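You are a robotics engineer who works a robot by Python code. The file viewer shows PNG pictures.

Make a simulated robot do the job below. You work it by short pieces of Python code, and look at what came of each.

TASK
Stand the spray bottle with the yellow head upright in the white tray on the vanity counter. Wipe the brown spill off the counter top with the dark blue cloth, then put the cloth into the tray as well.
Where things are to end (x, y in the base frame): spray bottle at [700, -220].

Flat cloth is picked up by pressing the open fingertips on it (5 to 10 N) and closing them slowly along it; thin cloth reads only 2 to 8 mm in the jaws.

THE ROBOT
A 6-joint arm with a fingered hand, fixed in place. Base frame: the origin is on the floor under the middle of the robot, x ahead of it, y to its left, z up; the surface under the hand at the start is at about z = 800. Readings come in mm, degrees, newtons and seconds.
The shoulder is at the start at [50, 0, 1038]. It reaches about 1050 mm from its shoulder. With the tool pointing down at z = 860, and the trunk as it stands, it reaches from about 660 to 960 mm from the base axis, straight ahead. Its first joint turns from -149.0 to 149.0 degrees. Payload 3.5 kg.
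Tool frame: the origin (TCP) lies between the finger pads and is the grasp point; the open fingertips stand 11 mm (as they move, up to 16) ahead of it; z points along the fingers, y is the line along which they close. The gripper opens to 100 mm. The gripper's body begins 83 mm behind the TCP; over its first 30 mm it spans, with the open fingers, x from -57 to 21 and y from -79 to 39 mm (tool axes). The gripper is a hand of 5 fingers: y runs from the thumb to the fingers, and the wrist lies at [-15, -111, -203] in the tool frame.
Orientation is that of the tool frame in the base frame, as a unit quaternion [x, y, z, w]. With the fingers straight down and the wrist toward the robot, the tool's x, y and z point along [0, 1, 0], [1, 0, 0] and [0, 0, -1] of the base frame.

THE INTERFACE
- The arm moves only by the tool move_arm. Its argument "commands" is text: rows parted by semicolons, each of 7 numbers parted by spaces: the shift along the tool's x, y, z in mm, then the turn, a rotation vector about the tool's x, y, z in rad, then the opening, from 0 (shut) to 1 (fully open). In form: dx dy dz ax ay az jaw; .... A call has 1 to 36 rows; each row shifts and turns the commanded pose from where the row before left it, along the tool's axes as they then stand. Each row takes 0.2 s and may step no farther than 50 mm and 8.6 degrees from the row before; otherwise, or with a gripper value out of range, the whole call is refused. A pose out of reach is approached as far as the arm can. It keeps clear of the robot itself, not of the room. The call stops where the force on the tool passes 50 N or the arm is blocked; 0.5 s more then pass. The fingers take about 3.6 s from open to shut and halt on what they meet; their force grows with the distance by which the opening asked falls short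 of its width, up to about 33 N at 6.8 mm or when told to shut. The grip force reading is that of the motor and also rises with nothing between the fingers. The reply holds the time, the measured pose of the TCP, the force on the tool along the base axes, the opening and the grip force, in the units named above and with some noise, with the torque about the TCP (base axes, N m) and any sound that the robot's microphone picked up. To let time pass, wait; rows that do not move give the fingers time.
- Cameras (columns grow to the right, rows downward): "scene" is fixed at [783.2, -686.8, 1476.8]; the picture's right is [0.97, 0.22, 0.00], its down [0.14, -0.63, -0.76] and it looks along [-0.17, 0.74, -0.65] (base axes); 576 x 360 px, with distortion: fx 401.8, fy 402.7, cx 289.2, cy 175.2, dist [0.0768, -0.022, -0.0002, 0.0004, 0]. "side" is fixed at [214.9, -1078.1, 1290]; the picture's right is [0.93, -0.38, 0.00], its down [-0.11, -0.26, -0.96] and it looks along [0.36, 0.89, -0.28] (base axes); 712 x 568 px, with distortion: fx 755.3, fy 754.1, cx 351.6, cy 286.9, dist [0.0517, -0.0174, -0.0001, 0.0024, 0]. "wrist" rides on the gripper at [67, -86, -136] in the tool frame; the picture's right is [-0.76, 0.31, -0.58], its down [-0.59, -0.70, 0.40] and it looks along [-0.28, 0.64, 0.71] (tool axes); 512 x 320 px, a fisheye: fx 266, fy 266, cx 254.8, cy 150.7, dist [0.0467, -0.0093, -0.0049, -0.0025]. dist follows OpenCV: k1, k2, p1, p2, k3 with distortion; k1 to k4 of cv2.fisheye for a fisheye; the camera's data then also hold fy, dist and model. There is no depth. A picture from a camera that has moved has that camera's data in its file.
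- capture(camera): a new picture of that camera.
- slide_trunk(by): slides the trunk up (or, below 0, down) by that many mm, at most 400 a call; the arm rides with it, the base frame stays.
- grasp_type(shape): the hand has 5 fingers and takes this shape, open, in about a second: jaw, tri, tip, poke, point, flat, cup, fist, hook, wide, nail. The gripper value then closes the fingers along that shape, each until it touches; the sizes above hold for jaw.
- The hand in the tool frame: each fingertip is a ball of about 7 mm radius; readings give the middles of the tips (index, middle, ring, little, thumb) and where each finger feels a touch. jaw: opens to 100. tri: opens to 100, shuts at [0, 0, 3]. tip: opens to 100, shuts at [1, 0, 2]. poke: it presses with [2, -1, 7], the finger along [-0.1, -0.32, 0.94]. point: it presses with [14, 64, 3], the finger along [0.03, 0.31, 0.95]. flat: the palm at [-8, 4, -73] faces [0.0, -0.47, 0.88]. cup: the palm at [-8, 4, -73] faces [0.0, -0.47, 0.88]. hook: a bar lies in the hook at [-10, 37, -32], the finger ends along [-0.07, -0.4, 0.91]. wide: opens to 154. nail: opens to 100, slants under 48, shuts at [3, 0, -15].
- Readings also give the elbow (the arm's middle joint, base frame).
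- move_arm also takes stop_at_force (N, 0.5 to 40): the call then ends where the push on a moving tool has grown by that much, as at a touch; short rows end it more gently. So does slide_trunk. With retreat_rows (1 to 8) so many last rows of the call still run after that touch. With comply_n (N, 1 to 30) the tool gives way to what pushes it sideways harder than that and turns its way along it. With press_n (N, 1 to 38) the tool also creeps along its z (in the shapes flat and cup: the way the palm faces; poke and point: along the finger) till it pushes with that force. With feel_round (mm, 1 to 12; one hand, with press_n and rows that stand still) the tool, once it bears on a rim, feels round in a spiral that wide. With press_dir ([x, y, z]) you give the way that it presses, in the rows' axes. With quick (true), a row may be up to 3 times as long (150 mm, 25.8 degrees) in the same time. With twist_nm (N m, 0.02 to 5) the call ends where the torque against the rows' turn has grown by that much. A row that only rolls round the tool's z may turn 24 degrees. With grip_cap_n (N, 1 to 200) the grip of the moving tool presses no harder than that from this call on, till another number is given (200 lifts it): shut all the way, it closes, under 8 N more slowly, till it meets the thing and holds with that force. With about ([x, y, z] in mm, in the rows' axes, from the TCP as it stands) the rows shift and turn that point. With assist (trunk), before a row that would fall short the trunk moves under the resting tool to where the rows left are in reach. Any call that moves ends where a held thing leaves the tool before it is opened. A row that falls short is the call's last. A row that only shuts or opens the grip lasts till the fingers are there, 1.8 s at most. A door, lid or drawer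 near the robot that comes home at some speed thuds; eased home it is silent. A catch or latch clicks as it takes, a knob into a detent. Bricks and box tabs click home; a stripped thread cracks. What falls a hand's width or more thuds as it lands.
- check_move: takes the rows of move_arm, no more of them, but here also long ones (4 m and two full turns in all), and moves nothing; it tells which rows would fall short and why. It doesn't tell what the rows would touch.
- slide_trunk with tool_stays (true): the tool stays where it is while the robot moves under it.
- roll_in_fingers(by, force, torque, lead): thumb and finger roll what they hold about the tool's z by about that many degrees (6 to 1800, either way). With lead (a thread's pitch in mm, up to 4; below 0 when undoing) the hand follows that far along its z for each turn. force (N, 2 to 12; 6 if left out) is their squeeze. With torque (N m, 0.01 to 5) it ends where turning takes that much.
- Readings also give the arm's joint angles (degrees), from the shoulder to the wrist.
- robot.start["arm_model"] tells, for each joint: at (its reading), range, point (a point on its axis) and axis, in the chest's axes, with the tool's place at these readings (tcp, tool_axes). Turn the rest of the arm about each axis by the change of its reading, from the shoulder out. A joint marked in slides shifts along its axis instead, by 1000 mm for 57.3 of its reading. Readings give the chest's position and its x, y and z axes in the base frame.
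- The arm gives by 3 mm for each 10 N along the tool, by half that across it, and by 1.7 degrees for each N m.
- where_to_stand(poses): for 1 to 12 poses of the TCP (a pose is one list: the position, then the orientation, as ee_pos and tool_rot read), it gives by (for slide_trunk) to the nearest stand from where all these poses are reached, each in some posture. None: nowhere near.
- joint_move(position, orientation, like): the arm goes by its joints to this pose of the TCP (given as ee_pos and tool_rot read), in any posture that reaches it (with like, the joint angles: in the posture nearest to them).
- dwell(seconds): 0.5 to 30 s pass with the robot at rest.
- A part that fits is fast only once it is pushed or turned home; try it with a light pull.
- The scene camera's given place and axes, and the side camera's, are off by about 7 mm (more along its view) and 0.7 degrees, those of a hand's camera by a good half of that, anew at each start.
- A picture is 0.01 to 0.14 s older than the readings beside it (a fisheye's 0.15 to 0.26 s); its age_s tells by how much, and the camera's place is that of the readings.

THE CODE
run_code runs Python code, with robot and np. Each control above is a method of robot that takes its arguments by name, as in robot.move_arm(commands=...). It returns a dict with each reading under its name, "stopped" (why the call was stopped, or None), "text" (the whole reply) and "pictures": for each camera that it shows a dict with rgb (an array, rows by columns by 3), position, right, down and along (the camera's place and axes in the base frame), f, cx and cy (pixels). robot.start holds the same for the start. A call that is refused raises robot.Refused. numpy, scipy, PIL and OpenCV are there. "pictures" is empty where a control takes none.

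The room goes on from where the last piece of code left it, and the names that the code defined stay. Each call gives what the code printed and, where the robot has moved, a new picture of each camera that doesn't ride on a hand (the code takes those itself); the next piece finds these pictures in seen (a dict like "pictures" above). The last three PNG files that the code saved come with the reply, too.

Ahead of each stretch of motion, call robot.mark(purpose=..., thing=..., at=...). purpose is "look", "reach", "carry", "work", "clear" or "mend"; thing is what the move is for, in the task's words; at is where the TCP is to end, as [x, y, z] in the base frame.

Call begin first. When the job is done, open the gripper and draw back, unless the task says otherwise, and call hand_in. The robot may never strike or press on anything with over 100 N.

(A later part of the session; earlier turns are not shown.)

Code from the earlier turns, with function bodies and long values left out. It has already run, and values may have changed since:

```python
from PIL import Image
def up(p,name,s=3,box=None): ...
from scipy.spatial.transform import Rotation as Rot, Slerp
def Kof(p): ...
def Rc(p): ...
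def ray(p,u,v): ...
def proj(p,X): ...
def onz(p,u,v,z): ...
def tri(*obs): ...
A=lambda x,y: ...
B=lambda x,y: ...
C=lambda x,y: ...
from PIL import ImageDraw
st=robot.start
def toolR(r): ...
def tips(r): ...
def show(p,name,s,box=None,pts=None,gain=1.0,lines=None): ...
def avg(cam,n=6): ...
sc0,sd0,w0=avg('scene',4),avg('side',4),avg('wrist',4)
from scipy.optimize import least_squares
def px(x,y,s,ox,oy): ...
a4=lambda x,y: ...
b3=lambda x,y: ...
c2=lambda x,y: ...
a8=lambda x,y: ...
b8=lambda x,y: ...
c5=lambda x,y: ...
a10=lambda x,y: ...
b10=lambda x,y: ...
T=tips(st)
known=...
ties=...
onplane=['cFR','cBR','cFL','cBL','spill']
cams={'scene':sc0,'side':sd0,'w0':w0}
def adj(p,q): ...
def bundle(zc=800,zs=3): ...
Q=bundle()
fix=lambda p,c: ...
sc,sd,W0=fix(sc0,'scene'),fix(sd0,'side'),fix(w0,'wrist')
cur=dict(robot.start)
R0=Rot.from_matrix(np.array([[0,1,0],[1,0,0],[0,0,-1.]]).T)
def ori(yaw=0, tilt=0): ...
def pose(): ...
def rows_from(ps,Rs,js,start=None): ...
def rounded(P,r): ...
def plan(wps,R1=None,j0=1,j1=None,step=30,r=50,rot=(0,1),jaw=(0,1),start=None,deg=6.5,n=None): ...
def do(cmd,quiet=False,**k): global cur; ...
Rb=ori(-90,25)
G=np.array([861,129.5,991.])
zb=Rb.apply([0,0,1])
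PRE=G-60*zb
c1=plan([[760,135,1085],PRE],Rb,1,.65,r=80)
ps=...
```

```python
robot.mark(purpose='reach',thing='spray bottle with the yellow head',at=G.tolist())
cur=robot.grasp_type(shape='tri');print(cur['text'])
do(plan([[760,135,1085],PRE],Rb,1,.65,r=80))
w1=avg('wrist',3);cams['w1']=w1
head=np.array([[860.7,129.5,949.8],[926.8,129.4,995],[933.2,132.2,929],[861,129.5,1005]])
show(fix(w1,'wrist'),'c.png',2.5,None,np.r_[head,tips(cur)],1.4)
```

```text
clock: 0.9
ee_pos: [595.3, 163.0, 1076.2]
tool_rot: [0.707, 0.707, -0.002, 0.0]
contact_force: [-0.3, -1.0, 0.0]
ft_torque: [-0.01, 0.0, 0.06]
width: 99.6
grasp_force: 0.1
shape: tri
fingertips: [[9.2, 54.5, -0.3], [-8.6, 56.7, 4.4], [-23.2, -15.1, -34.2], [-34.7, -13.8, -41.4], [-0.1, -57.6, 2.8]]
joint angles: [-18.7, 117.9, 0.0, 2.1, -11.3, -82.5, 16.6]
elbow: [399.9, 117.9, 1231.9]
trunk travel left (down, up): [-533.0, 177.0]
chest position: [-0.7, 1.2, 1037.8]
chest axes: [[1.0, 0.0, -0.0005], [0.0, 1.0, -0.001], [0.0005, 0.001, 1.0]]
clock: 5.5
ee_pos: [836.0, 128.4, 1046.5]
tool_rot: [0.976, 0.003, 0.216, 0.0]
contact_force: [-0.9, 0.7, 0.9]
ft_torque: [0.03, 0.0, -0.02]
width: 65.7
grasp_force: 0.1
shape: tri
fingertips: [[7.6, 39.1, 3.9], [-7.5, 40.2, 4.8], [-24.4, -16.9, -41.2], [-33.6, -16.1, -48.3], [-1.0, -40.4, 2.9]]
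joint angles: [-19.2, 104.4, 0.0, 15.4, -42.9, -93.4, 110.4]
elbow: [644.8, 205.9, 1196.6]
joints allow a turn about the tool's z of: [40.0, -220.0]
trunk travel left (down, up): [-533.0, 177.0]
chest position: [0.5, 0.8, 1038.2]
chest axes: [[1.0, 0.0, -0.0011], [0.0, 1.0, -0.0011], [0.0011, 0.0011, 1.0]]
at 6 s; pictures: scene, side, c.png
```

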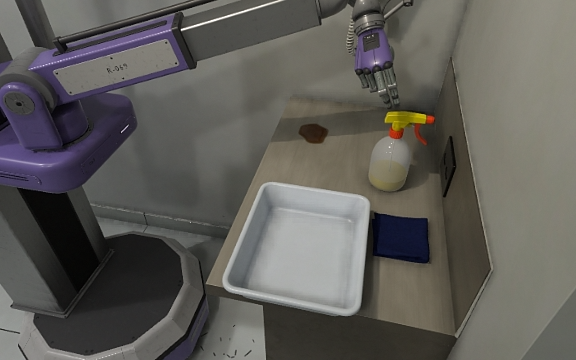

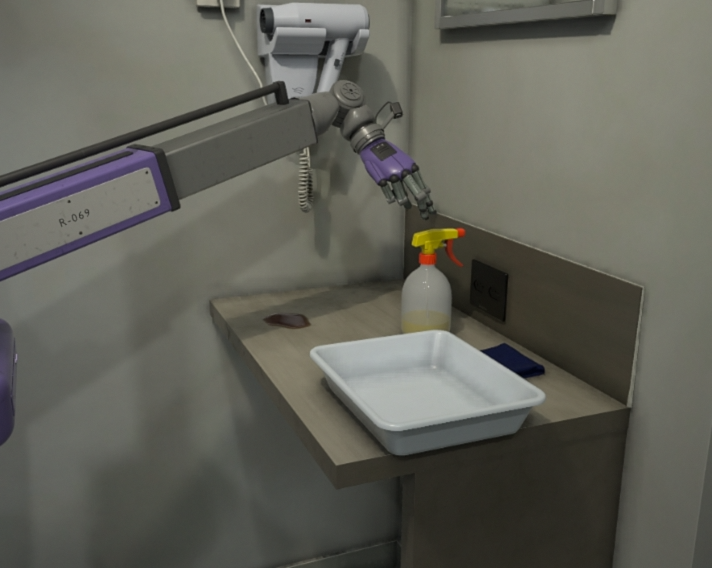

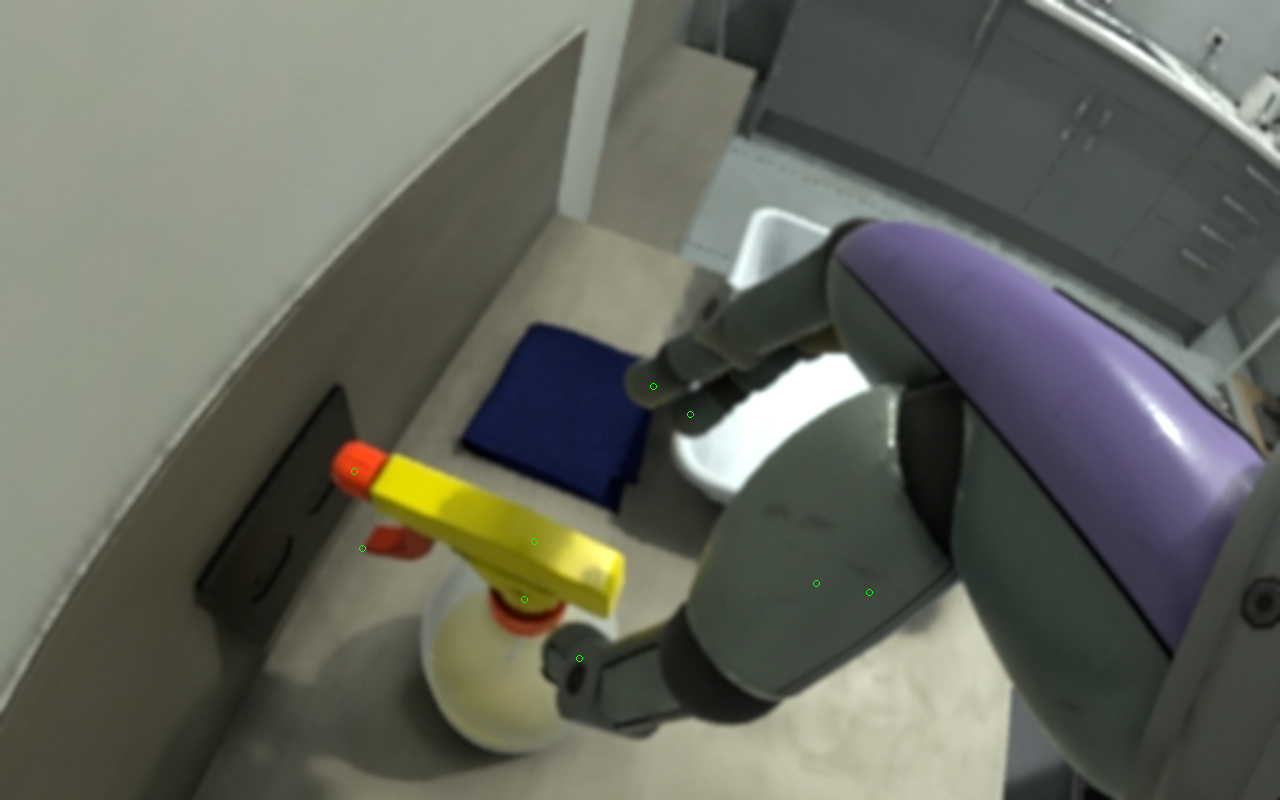

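```python
W1=fix(w1,'wrist')
def ony(p,u,v,y):
    o,d=ray(p,u,v); return o+d*(y-o[1])/d[1]
for n,q in [('rear bot',(608,615)),('front bot',(371,500)),('front top',(375,487)),('mid top',(535,550)),('mid bot',(530,580))]: print(n,ony(W1,*px(*q,2.5,0,0),138))
for n,q in [('front top far',(396,453)),('mid top far',(550,518)),('rear top far',(622,556))]: print(n,ony(W1,*px(*q,2.5,0,0),121))
for n,q in [('rear bot',(245,252)),('rear top',(258,158)),('mid top',(385,122)),('front top',(578,118)),('front bot',(578,182))]: print('side',n,ony(sd,*px(*q,8,385,215),121))
for q in [(533,322),(462,440),(617,510),(637,483)]: print('cloth',onz(W1,*px(*q,2.5,0,0),807))
```

```text
rear bot [831.4 138.  992.5]
front bot [ 914.   138.  1000.9]
front top [ 910.7  138.  1012.4]
mid top [ 858.2  138.  1019. ]
mid bot [858.1 138.  994.9]
front top far [ 914.   121.  1004.7]
mid top far [ 859.5  121.  1006.7]
rear top far [ 834.3  121.  1001. ]
side rear bot [829.9 121.  977.1]
side rear top [832.4 121.  998.7]
side mid top [ 864.5  121.  1004.6]
side front top [ 914.6  121.  1001.7]
side front bot [915.4 121.  986.5]
cloth [ 958.3 -123.8  807. ]
cloth [956.6  -2.6 807. ]
cloth [842.2   0.7 807. ]
cloth [836.6 -24.3 807. ]
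at 6 s; pictures: none, as the robot has not moved
```

```python
G=np.array([860.5,127.5,994.])
do(plan([G],Rb,.65,.4,step=18),quiet=True);print(cur['ee_pos'],cur['contact_force'],cur['stopped'])
if not cur['stopped']: do('0 0 0 0 0 0 0; 0 0 0 0 0 0 0; 0 0 0 0 0 0 0')
show(fix(avg('wrist',2),'wrist'),'c.png',2.5,None,tips(cur),1.4)
show(fix(avg('side',2),'side'),'b.png',6,(370,180,500,345),tips(cur),1.4)
```

```text
[859.9, 126.3, 995.4] [-0.4, 0.1, -0.8] None
clock: 9.6
ee_pos: [860.1, 125.8, 995.9]
tool_rot: [0.976, -0.002, 0.218, -0.001]
contact_force: [1.3, -0.7, 1.5]
mean force: [0.33, -0.69, 0.63]
ft_torque: [-0.12, 0.05, 0.0]
width: 8.8
grasp_force: 33.3
shape: tri
fingertips: [[7.5, 11.1, 2.7], [-7.7, 12.0, 4.2], [-22.7, -19.4, -52.5], [-32.3, -17.8, -61.3], [-0.7, -14.0, 3.2]]
touch: [[7.0, 6.6, 3.2], [-9.1, 9.1, 6.1], -, -, [-0.4, -9.8, 3.1]]
joint angles: [-18.5, 100.2, 0.0, 16.1, -42.6, -90.0, 113.3]
elbow: [670.0, 205.8, 1156.3]
joints allow a turn about the tool's z of: [30.0, -210.0]
trunk travel left (down, up): [-533.0, 177.0]
chest position: [0.5, 0.7, 1038.3]
chest axes: [[1.0, 0.0, -0.001], [0.0, 1.0, -0.0011], [0.001, 0.0011, 1.0]]
at 10 s; pictures: scene, side, c.png, b.png
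```

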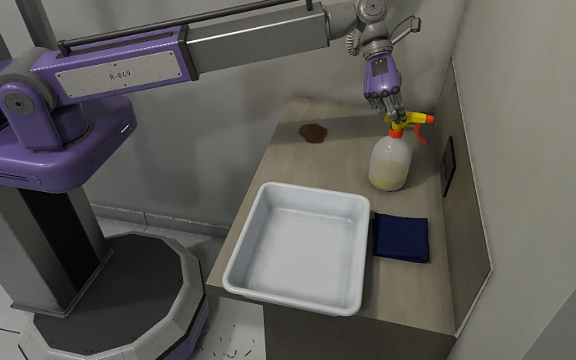

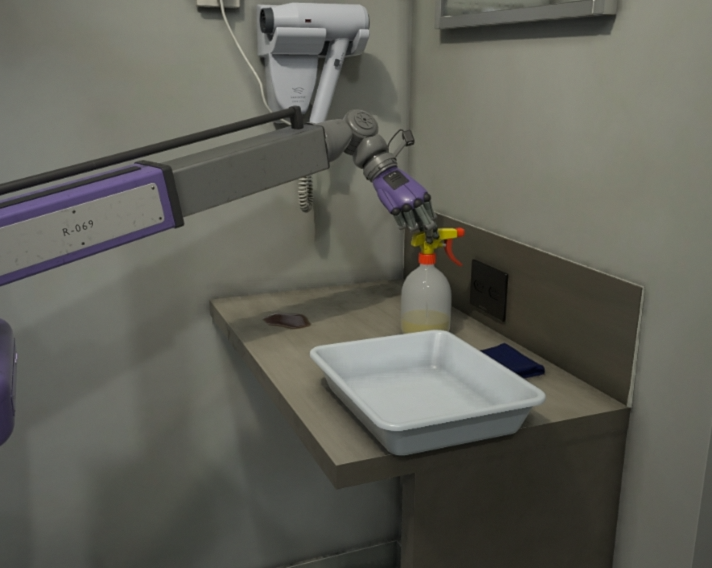

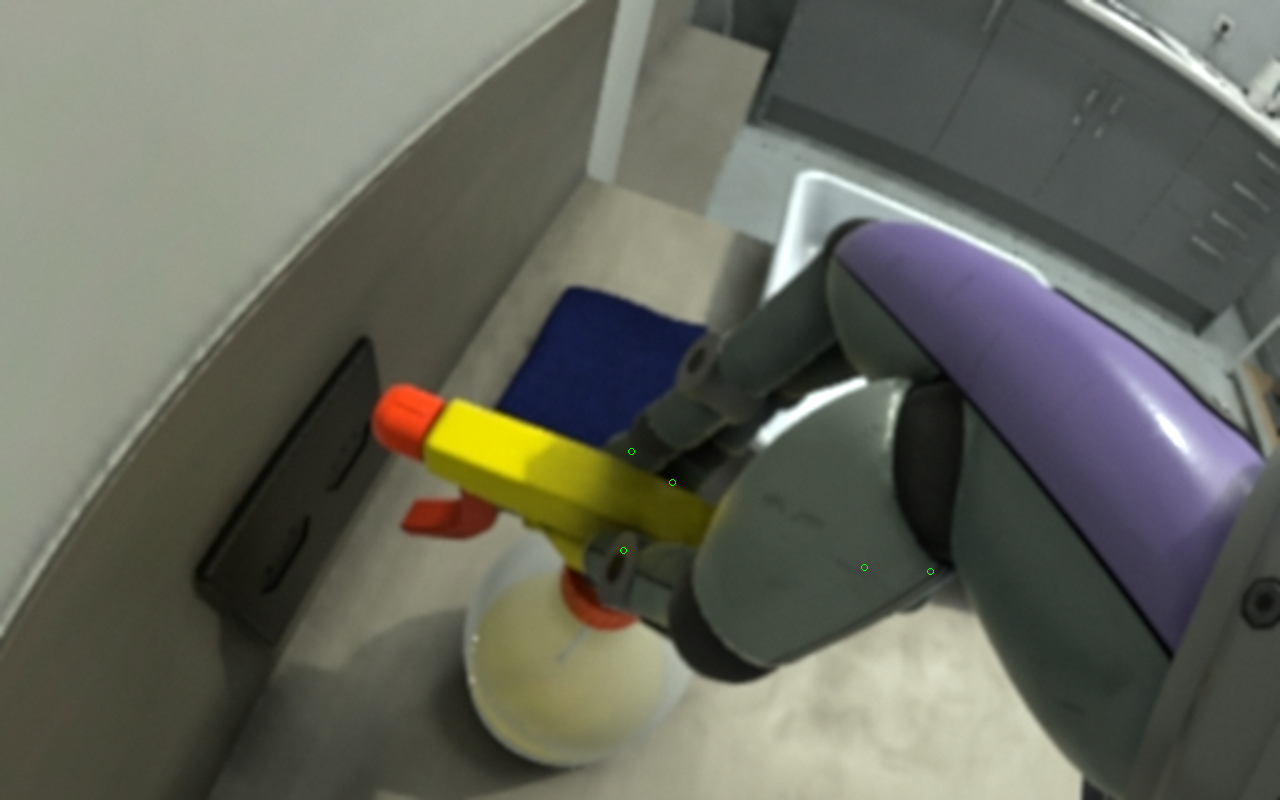

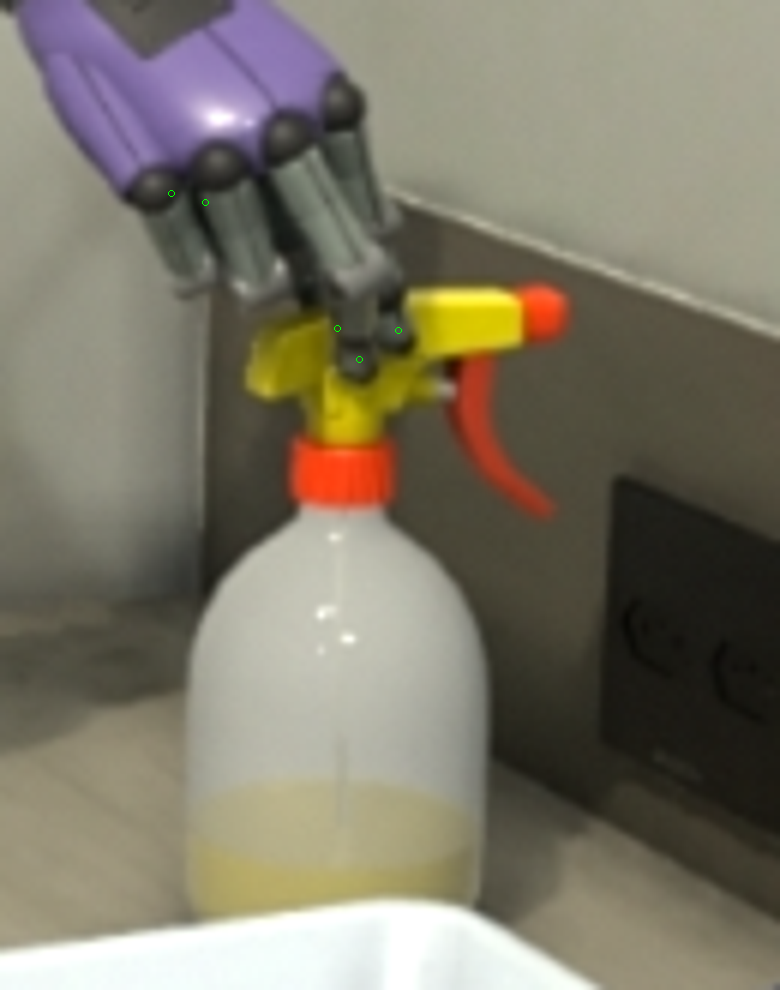

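```python
robot.mark(purpose='carry',thing='spray bottle with the yellow head',at=[700,-218,998])
p,R=pose()
do(plan([[p[0]-3,p[1]-3,1098],[700,-205,1098],[700,-218,1022]],Rb,0,0,step=26,r=55))
show(fix(avg('wrist',2),'wrist'),'c.png',2.5,None,tips(cur),1.2)
s1,d1=fix(avg('scene',2),'scene'),fix(avg('side',2),'side')
circ=lambda x,y,z,r:np.array([[x+r*np.cos(t),y+r*np.sin(t),z] for t in np.linspace(0,2*np.pi,40)])
p,R=pose()
show(s1,'a.png',5,(210,120,390,330),None,1,[np.array([p,[p[0],p[1],803]]),circ(p[0],p[1],803,47)])
show(d1,'b.png',4,(300,220,560,470),None,1,[np.array([p,[p[0],p[1],803]]),circ(p[0],p[1],803,47)])
```

```text
clock: 15.1
ee_pos: [698.9, -215.8, 1021.1]
tool_rot: [0.976, -0.002, 0.217, 0.0]
contact_force: [-0.2, 1.2, -2.8]
ft_torque: [0.03, -0.03, 0.02]
width: 7.6
grasp_force: 33.3
shape: tri
fingertips: [[6.4, 11.3, 3.3], [-9.6, 10.8, 3.8], [-23.9, -19.1, -55.0], [-32.1, -16.7, -62.0], [-0.9, -14.3, 3.0]]
touch: [[6.7, 6.9, 2.9], [-9.5, 7.3, 3.0], -, -, [-0.3, -10.0, 2.6]]
joint angles: [10.8, 106.0, 0.0, 5.8, -32.9, -77.0, 87.2]
elbow: [506.1, -85.6, 1168.5]
joints allow a turn about the tool's z of: [70.0, -210.0]
trunk travel left (down, up): [-533.0, 177.0]
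chest position: [0.1, 1.0, 1037.4]
chest axes: [[1.0, 0.0, -0.0009], [0.0, 1.0, -0.0003], [0.0009, 0.0003, 1.0]]
at 20 s; pictures: scene, side, c.png, a.png, b.png
```

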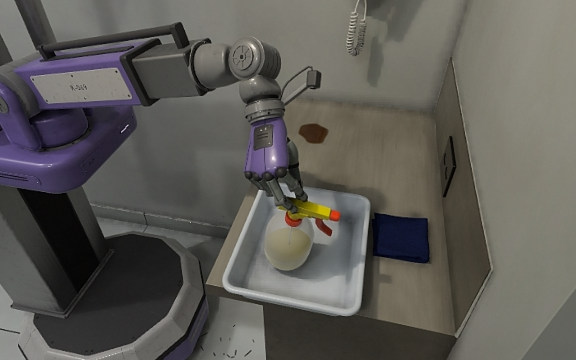

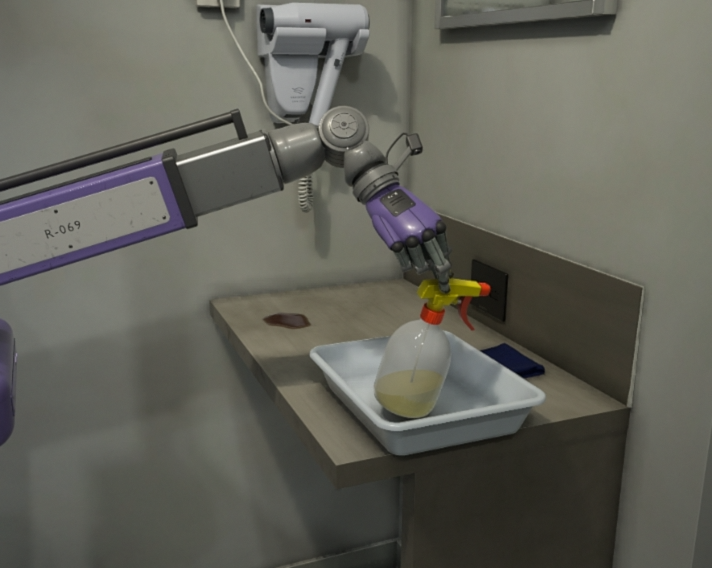

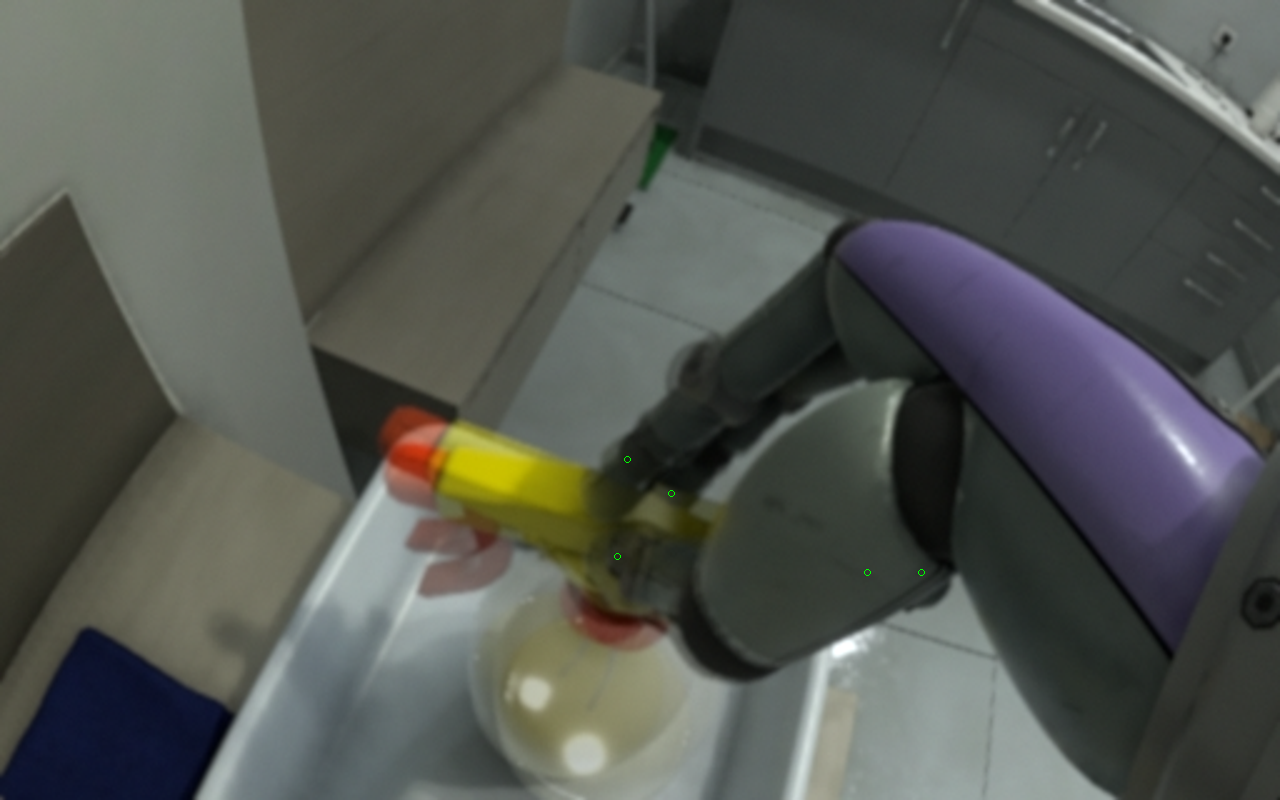

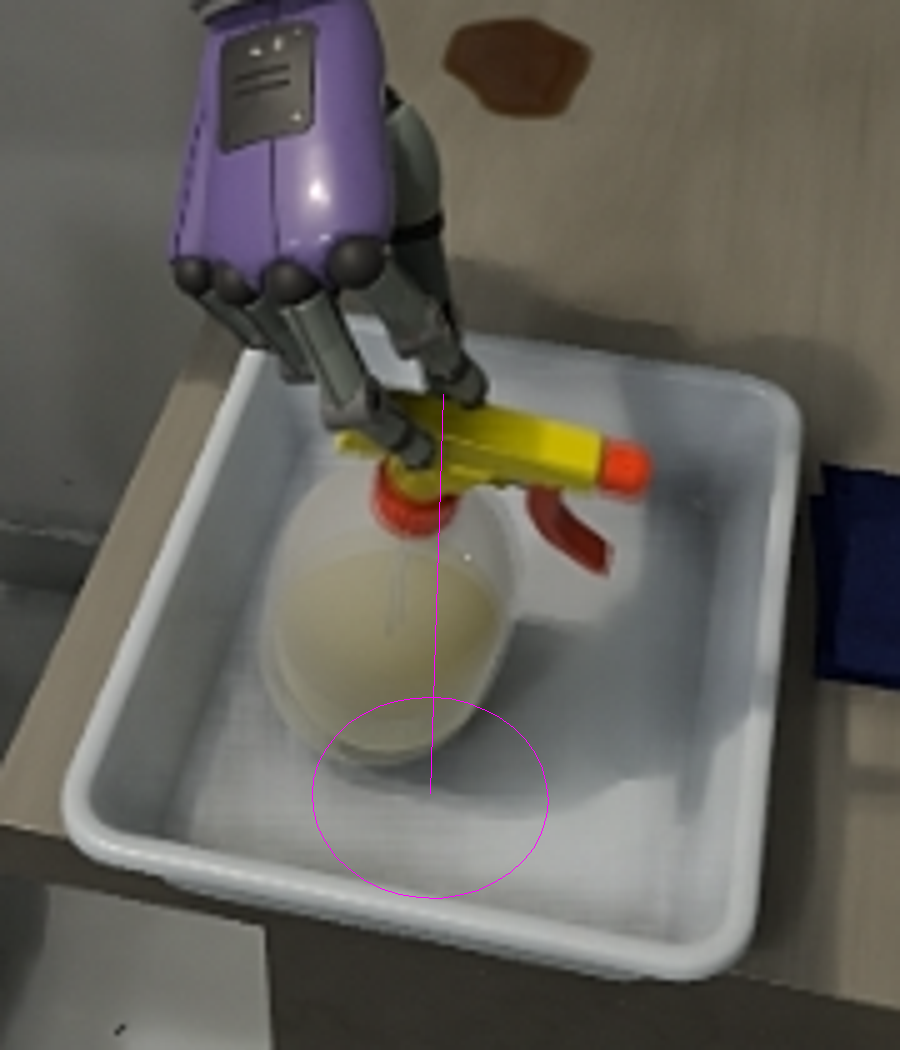

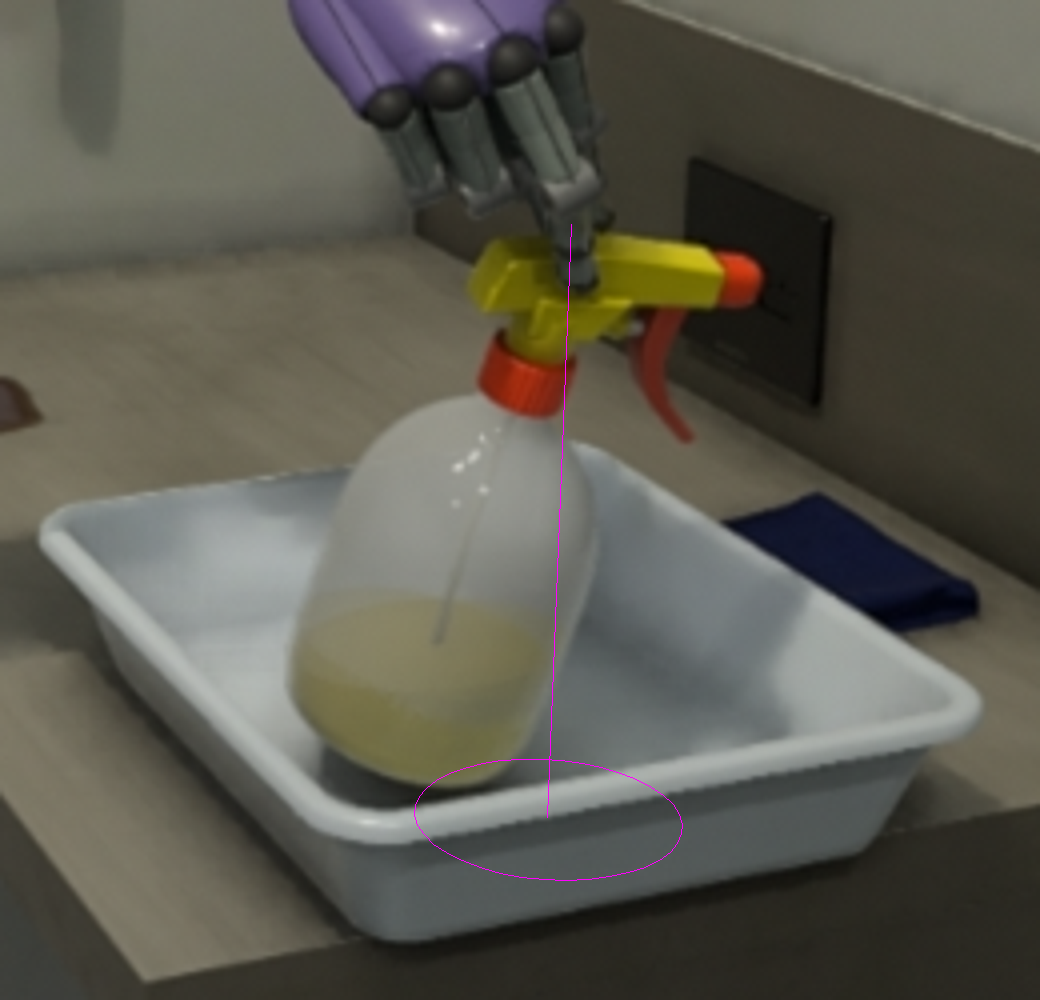

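```python
s2,d2=fix(seen['scene'],'scene'),fix(seen['side'],'side')
E=lambda x,y:(s1,)+px(x,y,5,210,120);F=lambda x,y:(d1,)+px(x,y,4,300,220)
print('collar',tri(E(415,490),F(528,374)))
print('nozzle',tri(E(626,469),F(740,279)))
print('trig',tri(E(603,560),F(688,436)))
print('liq',tri(E(385,648),F(428,648)))
r=robot.capture(camera='wrist');print(r['text'],r['taken'])
w2=fix(r['pictures']['wrist'],'wrist')
show(w2,'c.png',2.5,None,None,1.3)
show(s2,'a.png',8,(245,165,360,285),None,1.2)
show(d2,'b.png',6,(365,250,505,430),None,1.2)
```

```text
collar (array([ 688.4, -209.3,  967.3]), array([0.4, 0.4]))
nozzle (array([ 762.8, -215.8,  997.4]), array([3.1, 3.1]))
trig (array([ 756.9, -199. ,  934.5]), array([1.9, 1.9]))
liq (array([ 670.3, -185.2,  855.8]), array([5.7, 5.7]))
taken
at 23 s; pictures: c.png, a.png, b.png
```

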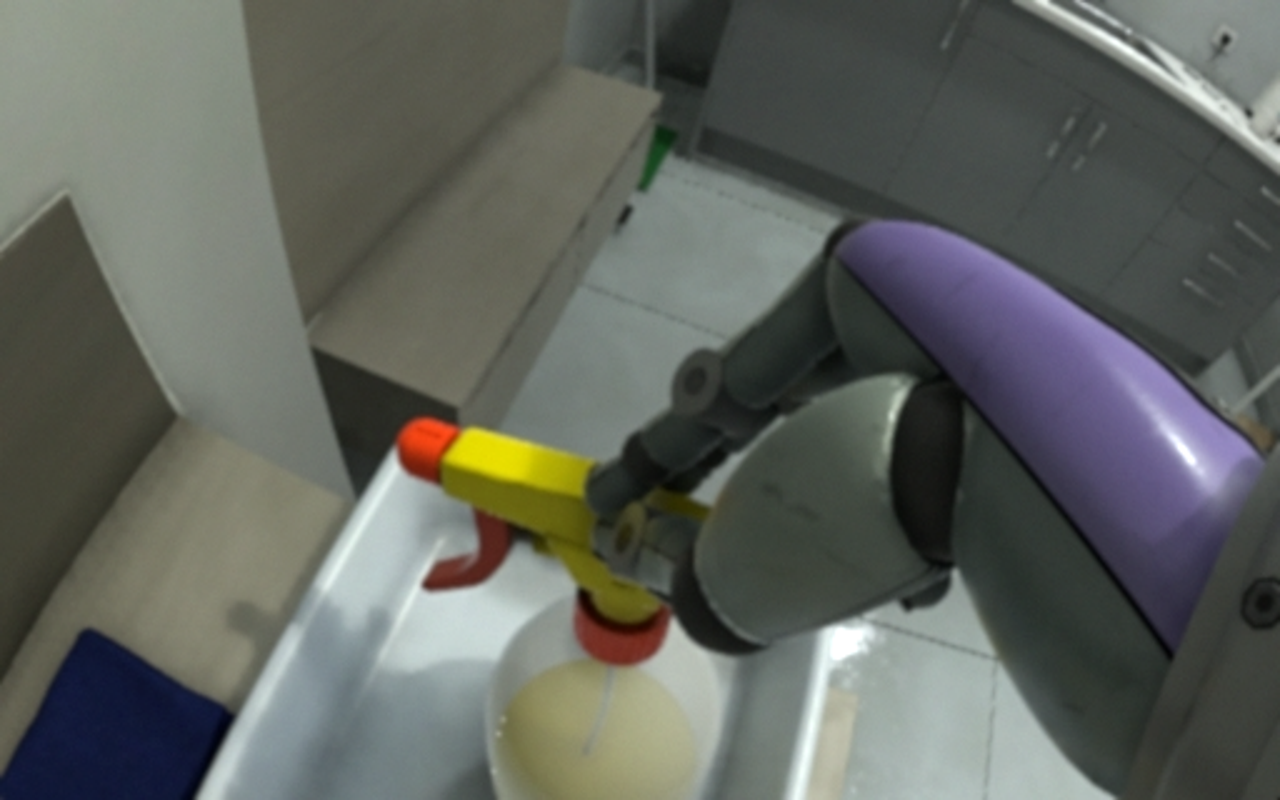

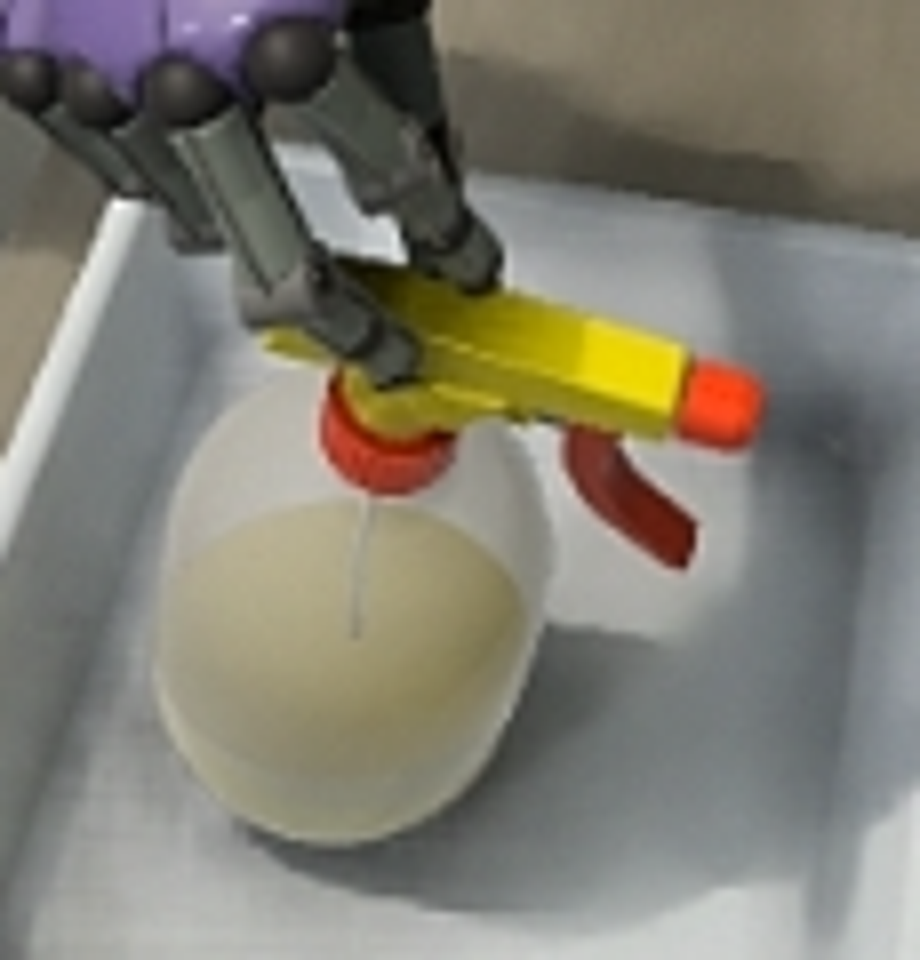

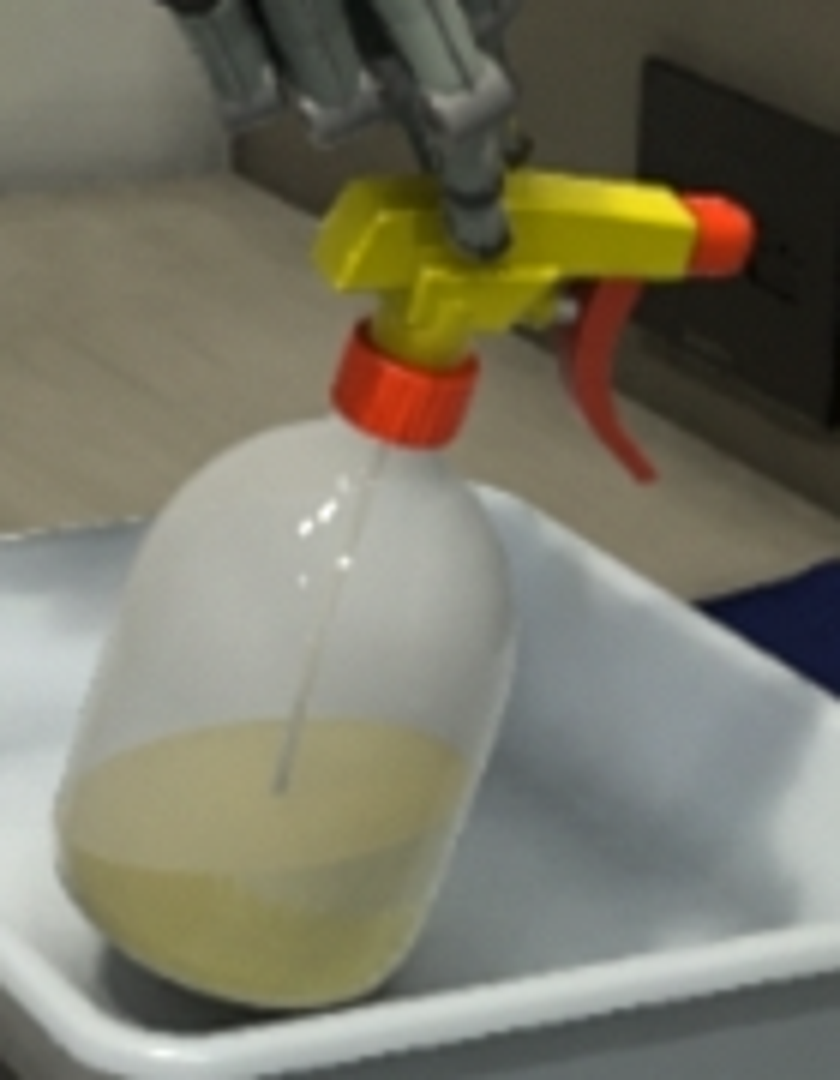

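```python
M={'collar':[0,0,150.4],'nozzle':[66,0,195.6],'trig':[72,0,130],'liq':[0,0,33.7]}
def fitb(obs,x0):
    def res(x):
        R=Rot.from_rotvec(x[3:]);return np.concatenate([proj(c,x[:3]+R.apply(M[n]))[0]-uv for c,n,uv in obs])
    s=least_squares(res,x0,x_scale=[1,1,1,.01,.01,.01],loss='soft_l1');print(s.fun.reshape(-1,2).T);return s.x[:3],Rot.from_rotvec(s.x[3:])
obs=[(s2,n,px(*q,8,245,165)) for n,q in zip(M,[(388,432),(720,405),(682,548),(345,640)])]+\
    [(d2,n,px(*q,6,365,250)) for n,q in zip(M,[(406,387),(720,236),(646,473),(266,795)])]+\
    [(w2,n,px(*q,2.5,0,0)) for n,q in zip(M,[(622,622),(428,447),(432,578),(596,750)])]
bp,bR=fitb(obs,[661,-170,825,.25,.17,0])
print(bp,np.degrees(bR.as_rotvec()),bR.apply([0,0,100]))
p,R=pose();print('tcp in bottle',bR.inv().apply(p-bp))
print('lowest',(bp+bR.apply(circ(0,0,0,43)))[:,2].min())
```

```text
[[ 0.4  0.   0.9 -0.8 -0.6 -1.1  0.4 -0.2  0.5  0.  -0.8 -0.3]
 [-1.5  0.8  1.4  0.2 -0.3 -1.   0.2  1.5 -2.   0.5 -0.5  2.6]]
[ 667.  -170.5  821.6] [13.7  9.  -2.6] [ 15.  -24.   95.9]
tcp in bottle [  0.6   4.5 207. ]
lowest 809.3919138449912
at 23 s; pictures: none, as the robot has not moved
```

```python
robot.mark(purpose='mend',thing='spray bottle with the yellow head',at=[700,-213,1009])
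ax=bR.apply([0,0,1]);v=np.cross(ax,[0,0,1]);Rc_=Rot.from_rotvec(v/np.linalg.norm(v)*np.arccos(ax[2]))
R1=Rc_*R;off=Rc_.apply(p-bp);tgt=np.array([700,-217,809])+off;print(tgt)
do(plan([tgt],R1,0,0,n=8))
s3=fix(robot.capture(camera='scene')['pictures']['scene'],'scene');d3=fix(robot.capture(camera='side')['pictures']['side'],'side');w3=fix(robot.capture(camera='wrist')['pictures']['wrist'],'wrist')
show(w3,'c.png',2.5,None,None,1.3)
show(s3,'a.png',7,(245,165,360,305),None,1.2)
show(d3,'b.png',6,(365,250,505,440),None,1.2)
```

```text
[ 700.8 -212.5 1016. ]
clock: 25.6
ee_pos: [700.7, -212.9, 1014.7]
tool_rot: [0.95, 0.024, 0.29, 0.117]
contact_force: [0.5, 1.0, -2.2]
ft_torque: [-0.01, -0.03, 0.04]
width: 0.0
grasp_force: 33.5
shape: tri
fingertips: [[8.5, -1.8, -0.5], [-9.5, 15.8, 6.9], [-23.9, -19.1, -55.0], [-32.1, -16.7, -62.0], [0.0, -7.9, 3.5]]
touch: [[5.3, -1.4, 5.1], [-9.6, 12.0, 6.2], -, -, [-0.6, -4.2, 2.3]]
joint angles: [6.9, 101.3, 0.0, 3.6, -49.5, -65.8, 98.5]
elbow: [479.6, -52.9, 1124.1]
joints allow a turn about the tool's z of: [100.0, -40.0]
trunk travel left (down, up): [-533.0, 177.0]
chest position: [-0.0, 1.1, 1037.4]
chest axes: [[1.0, 0.0, -0.0009], [0.0, 1.0, -0.0004], [0.0009, 0.0004, 1.0]]
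at 28 s; pictures: scene, side, c.png, a.png, b.png
```

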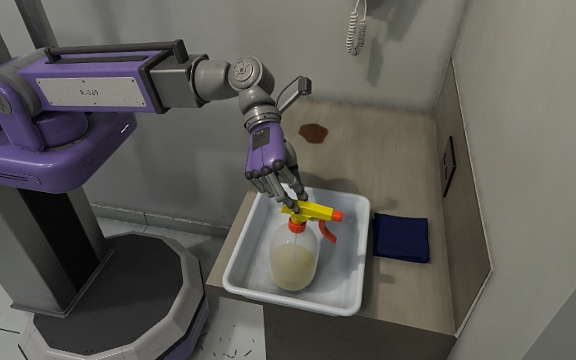

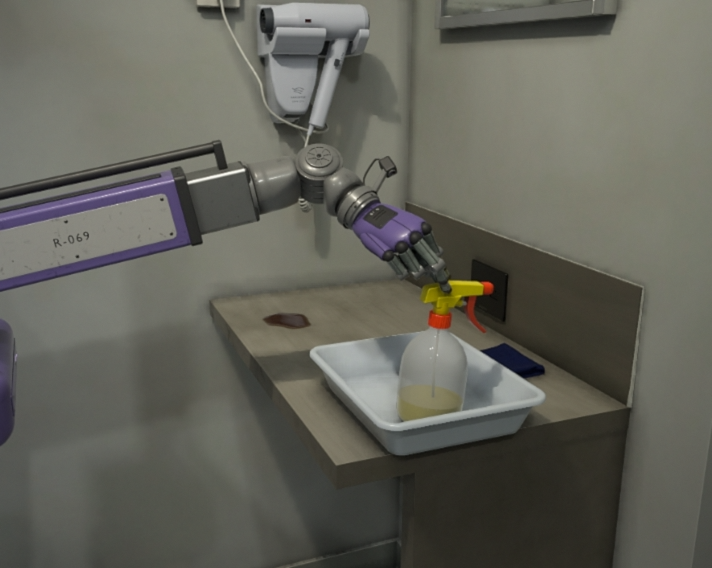

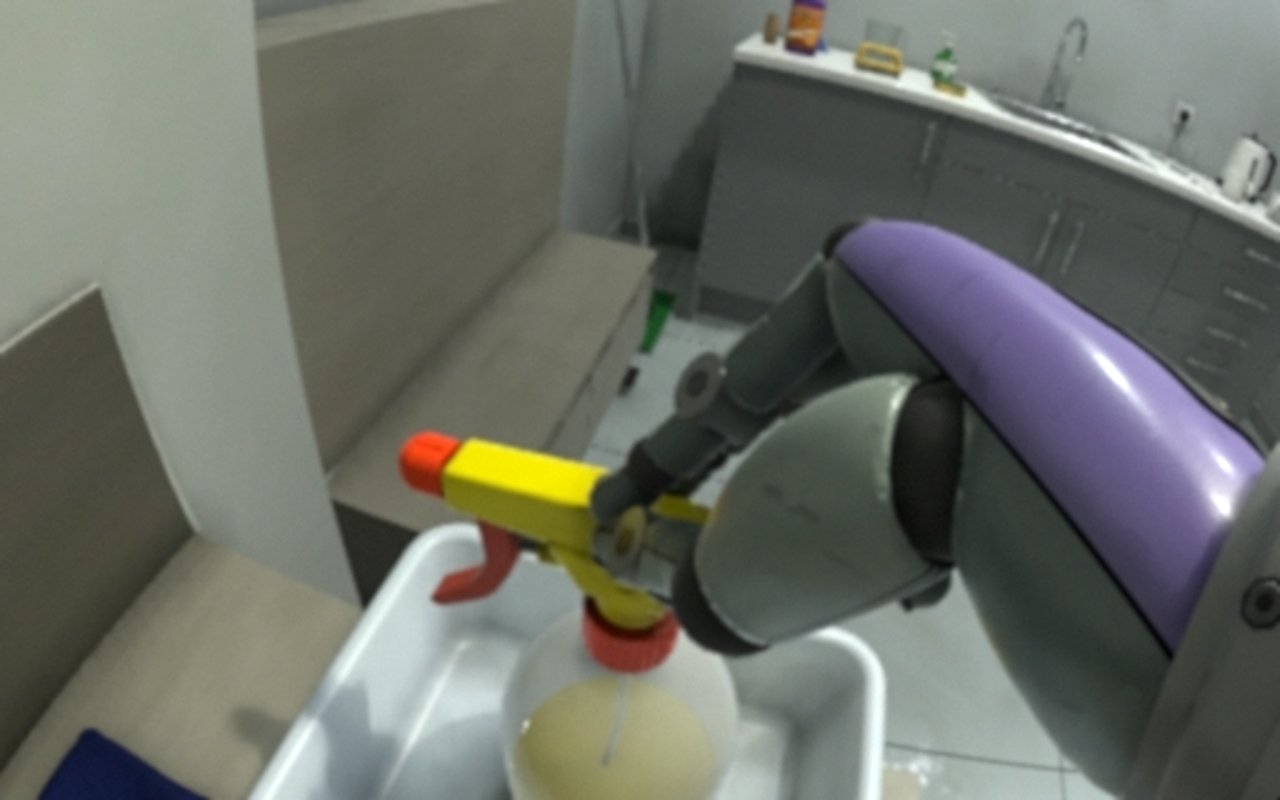

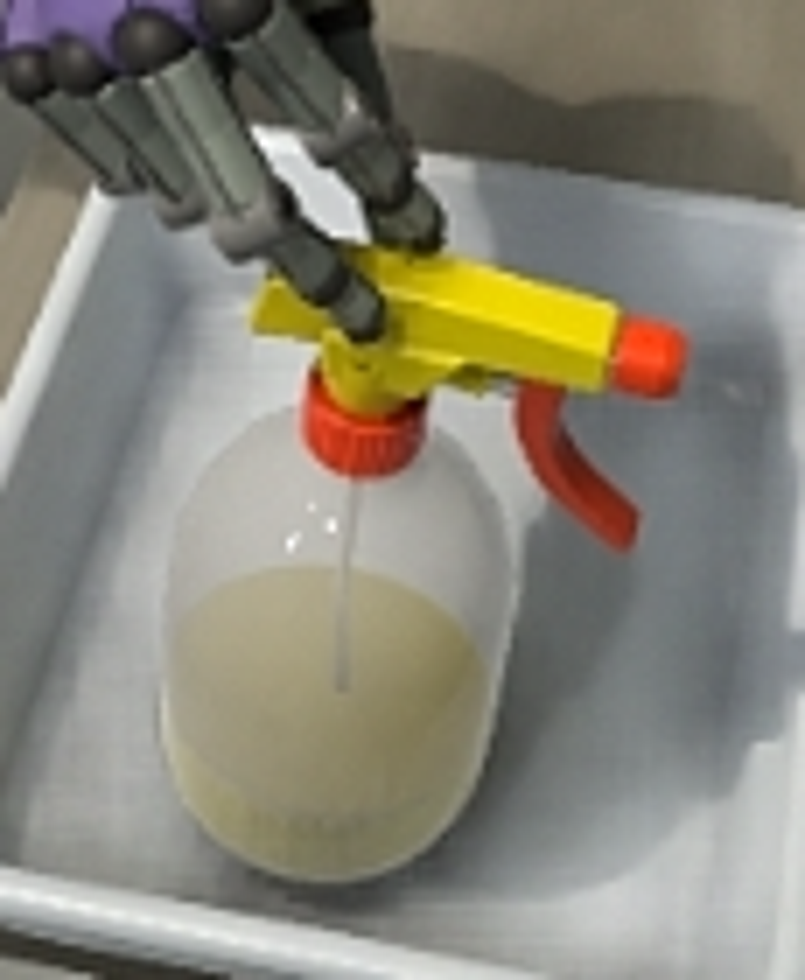

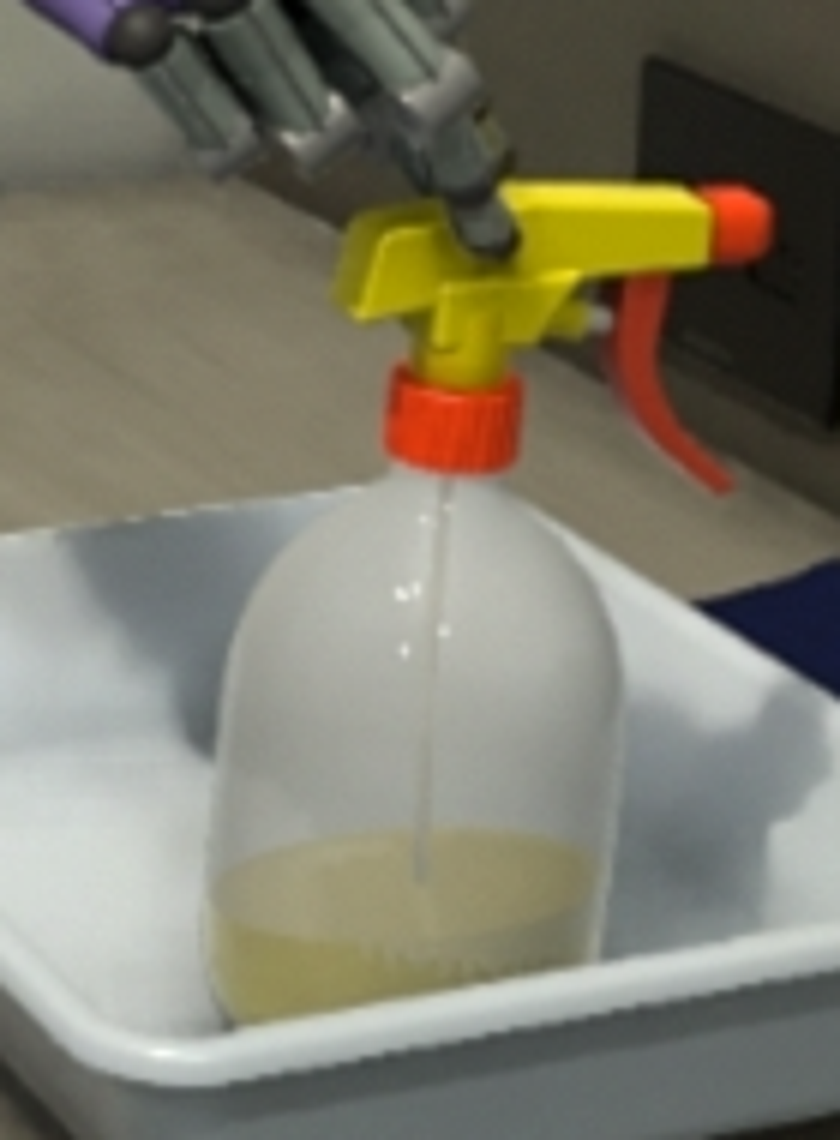

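```python
obs=[(s3,n,px(*q,7,245,165)) for n,q in zip(M,[(364,415),(649,358),(623,532),(332,700)])]+\
    [(d3,n,px(*q,6,365,250)) for n,q in zip(M,[(454,420),(738,225),(723,484),(408,892)])]+\
    [(w3,n,px(*q,2.5,0,0)) for n,q in zip(M,[(631,631),(430,461),(442,590),(615,752)])]
bp,bR=fitb(obs,[700,-210,808,0,0,0])
print(bp,np.degrees(bR.as_rotvec()),bR.apply([0,0,100]))
p,R=pose();print('tcp in bottle',bR.inv().apply(p-bp))
print('lowest',(bp+bR.apply(circ(0,0,0,43)))[:,2].min())
```

```text
[[-0.5 -0.8  1.  -0.7 -1.8 -2.5 -0.6 -0.6 -0.5 -0.6 -0.5 -0.3]
 [-0.2 -0.6  1.8  0.7  0.2 -0.8  1.3  1.4 -2.7 -0.2 -1.5  3.6]]
[ 687.9 -216.9  808.6] [-1.1  3.1 -4. ] [ 5.5  1.7 99.8]
tcp in bottle [  1.4   0.7 206.5]
lowest 806.1273553910389
at 28 s; pictures: none, as the robot has not moved
```

```python
robot.mark(purpose='carry',thing='spray bottle with the yellow head',at=[703,-216,1008])
R1=Rot.from_euler('y',-3,degrees=True)*R
ps=[p+[.7,-1,-.5],p+[1.4,-2,-1],p+[2,-3,-2],p+[2,-3,-4],p+[2,-3,-6],p+[2,-3,-7.5],p+[2,-3,-9]]
sl=Slerp([0,1],Rot.concatenate([R,R1]))
do(rows_from(ps,[sl(1/3),sl(2/3)]+[R1]*5,[0]*7),stop_at_force=3.5)
s3=fix(robot.capture(camera='scene')['pictures']['scene'],'scene');d3=fix(robot.capture(camera='side')['pictures']['side'],'side')
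show(s3,'a.png',7,(245,165,360,305),None,1.2,[circ(700,-220,803,44),np.array([[700,-220,803],[700,-220,1008]])])
show(d3,'b.png',6,(365,250,505,440),None,1.2,[np.array([[700,-220,803],[700,-220,1008]])])
```

```text
clock: 29.4
ee_pos: [700.7, -215.3, 1010.8]
tool_rot: [0.942, 0.021, 0.313, 0.119]
contact_force: [0.7, 1.2, -0.5]
ft_torque: [-0.02, 0.02, -0.02]
width: 0.0
grasp_force: 32.6
shape: tri
fingertips: [[6.9, -3.3, -1.3], [-9.5, 15.8, 6.9], [-23.9, -19.1, -55.0], [-32.1, -16.7, -62.0], [-1.1, -8.3, 3.0]]
touch: [[3.9, -1.5, 3.3], [-8.6, 12.4, 5.5], -, -, [0.2, -4.3, 3.7]]
joint angles: [7.2, 100.2, 0.0, 3.1, -50.6, -63.2, 101.7]
elbow: [477.9, -56.4, 1113.8]
joints allow a turn about the tool's z of: [100.0, -40.0]
trunk travel left (down, up): [-533.0, 177.0]
chest position: [-0.1, 1.1, 1037.4]
chest axes: [[1.0, 0.0, -0.0007], [0.0, 1.0, -0.0004], [0.0007, 0.0004, 1.0]]
stopped in row 6: the force on the tool changed by as much as was asked; the commanded pose now lies on the row's line, as far along as the tool got
at 29 s; pictures: scene, side, a.png, b.png
```

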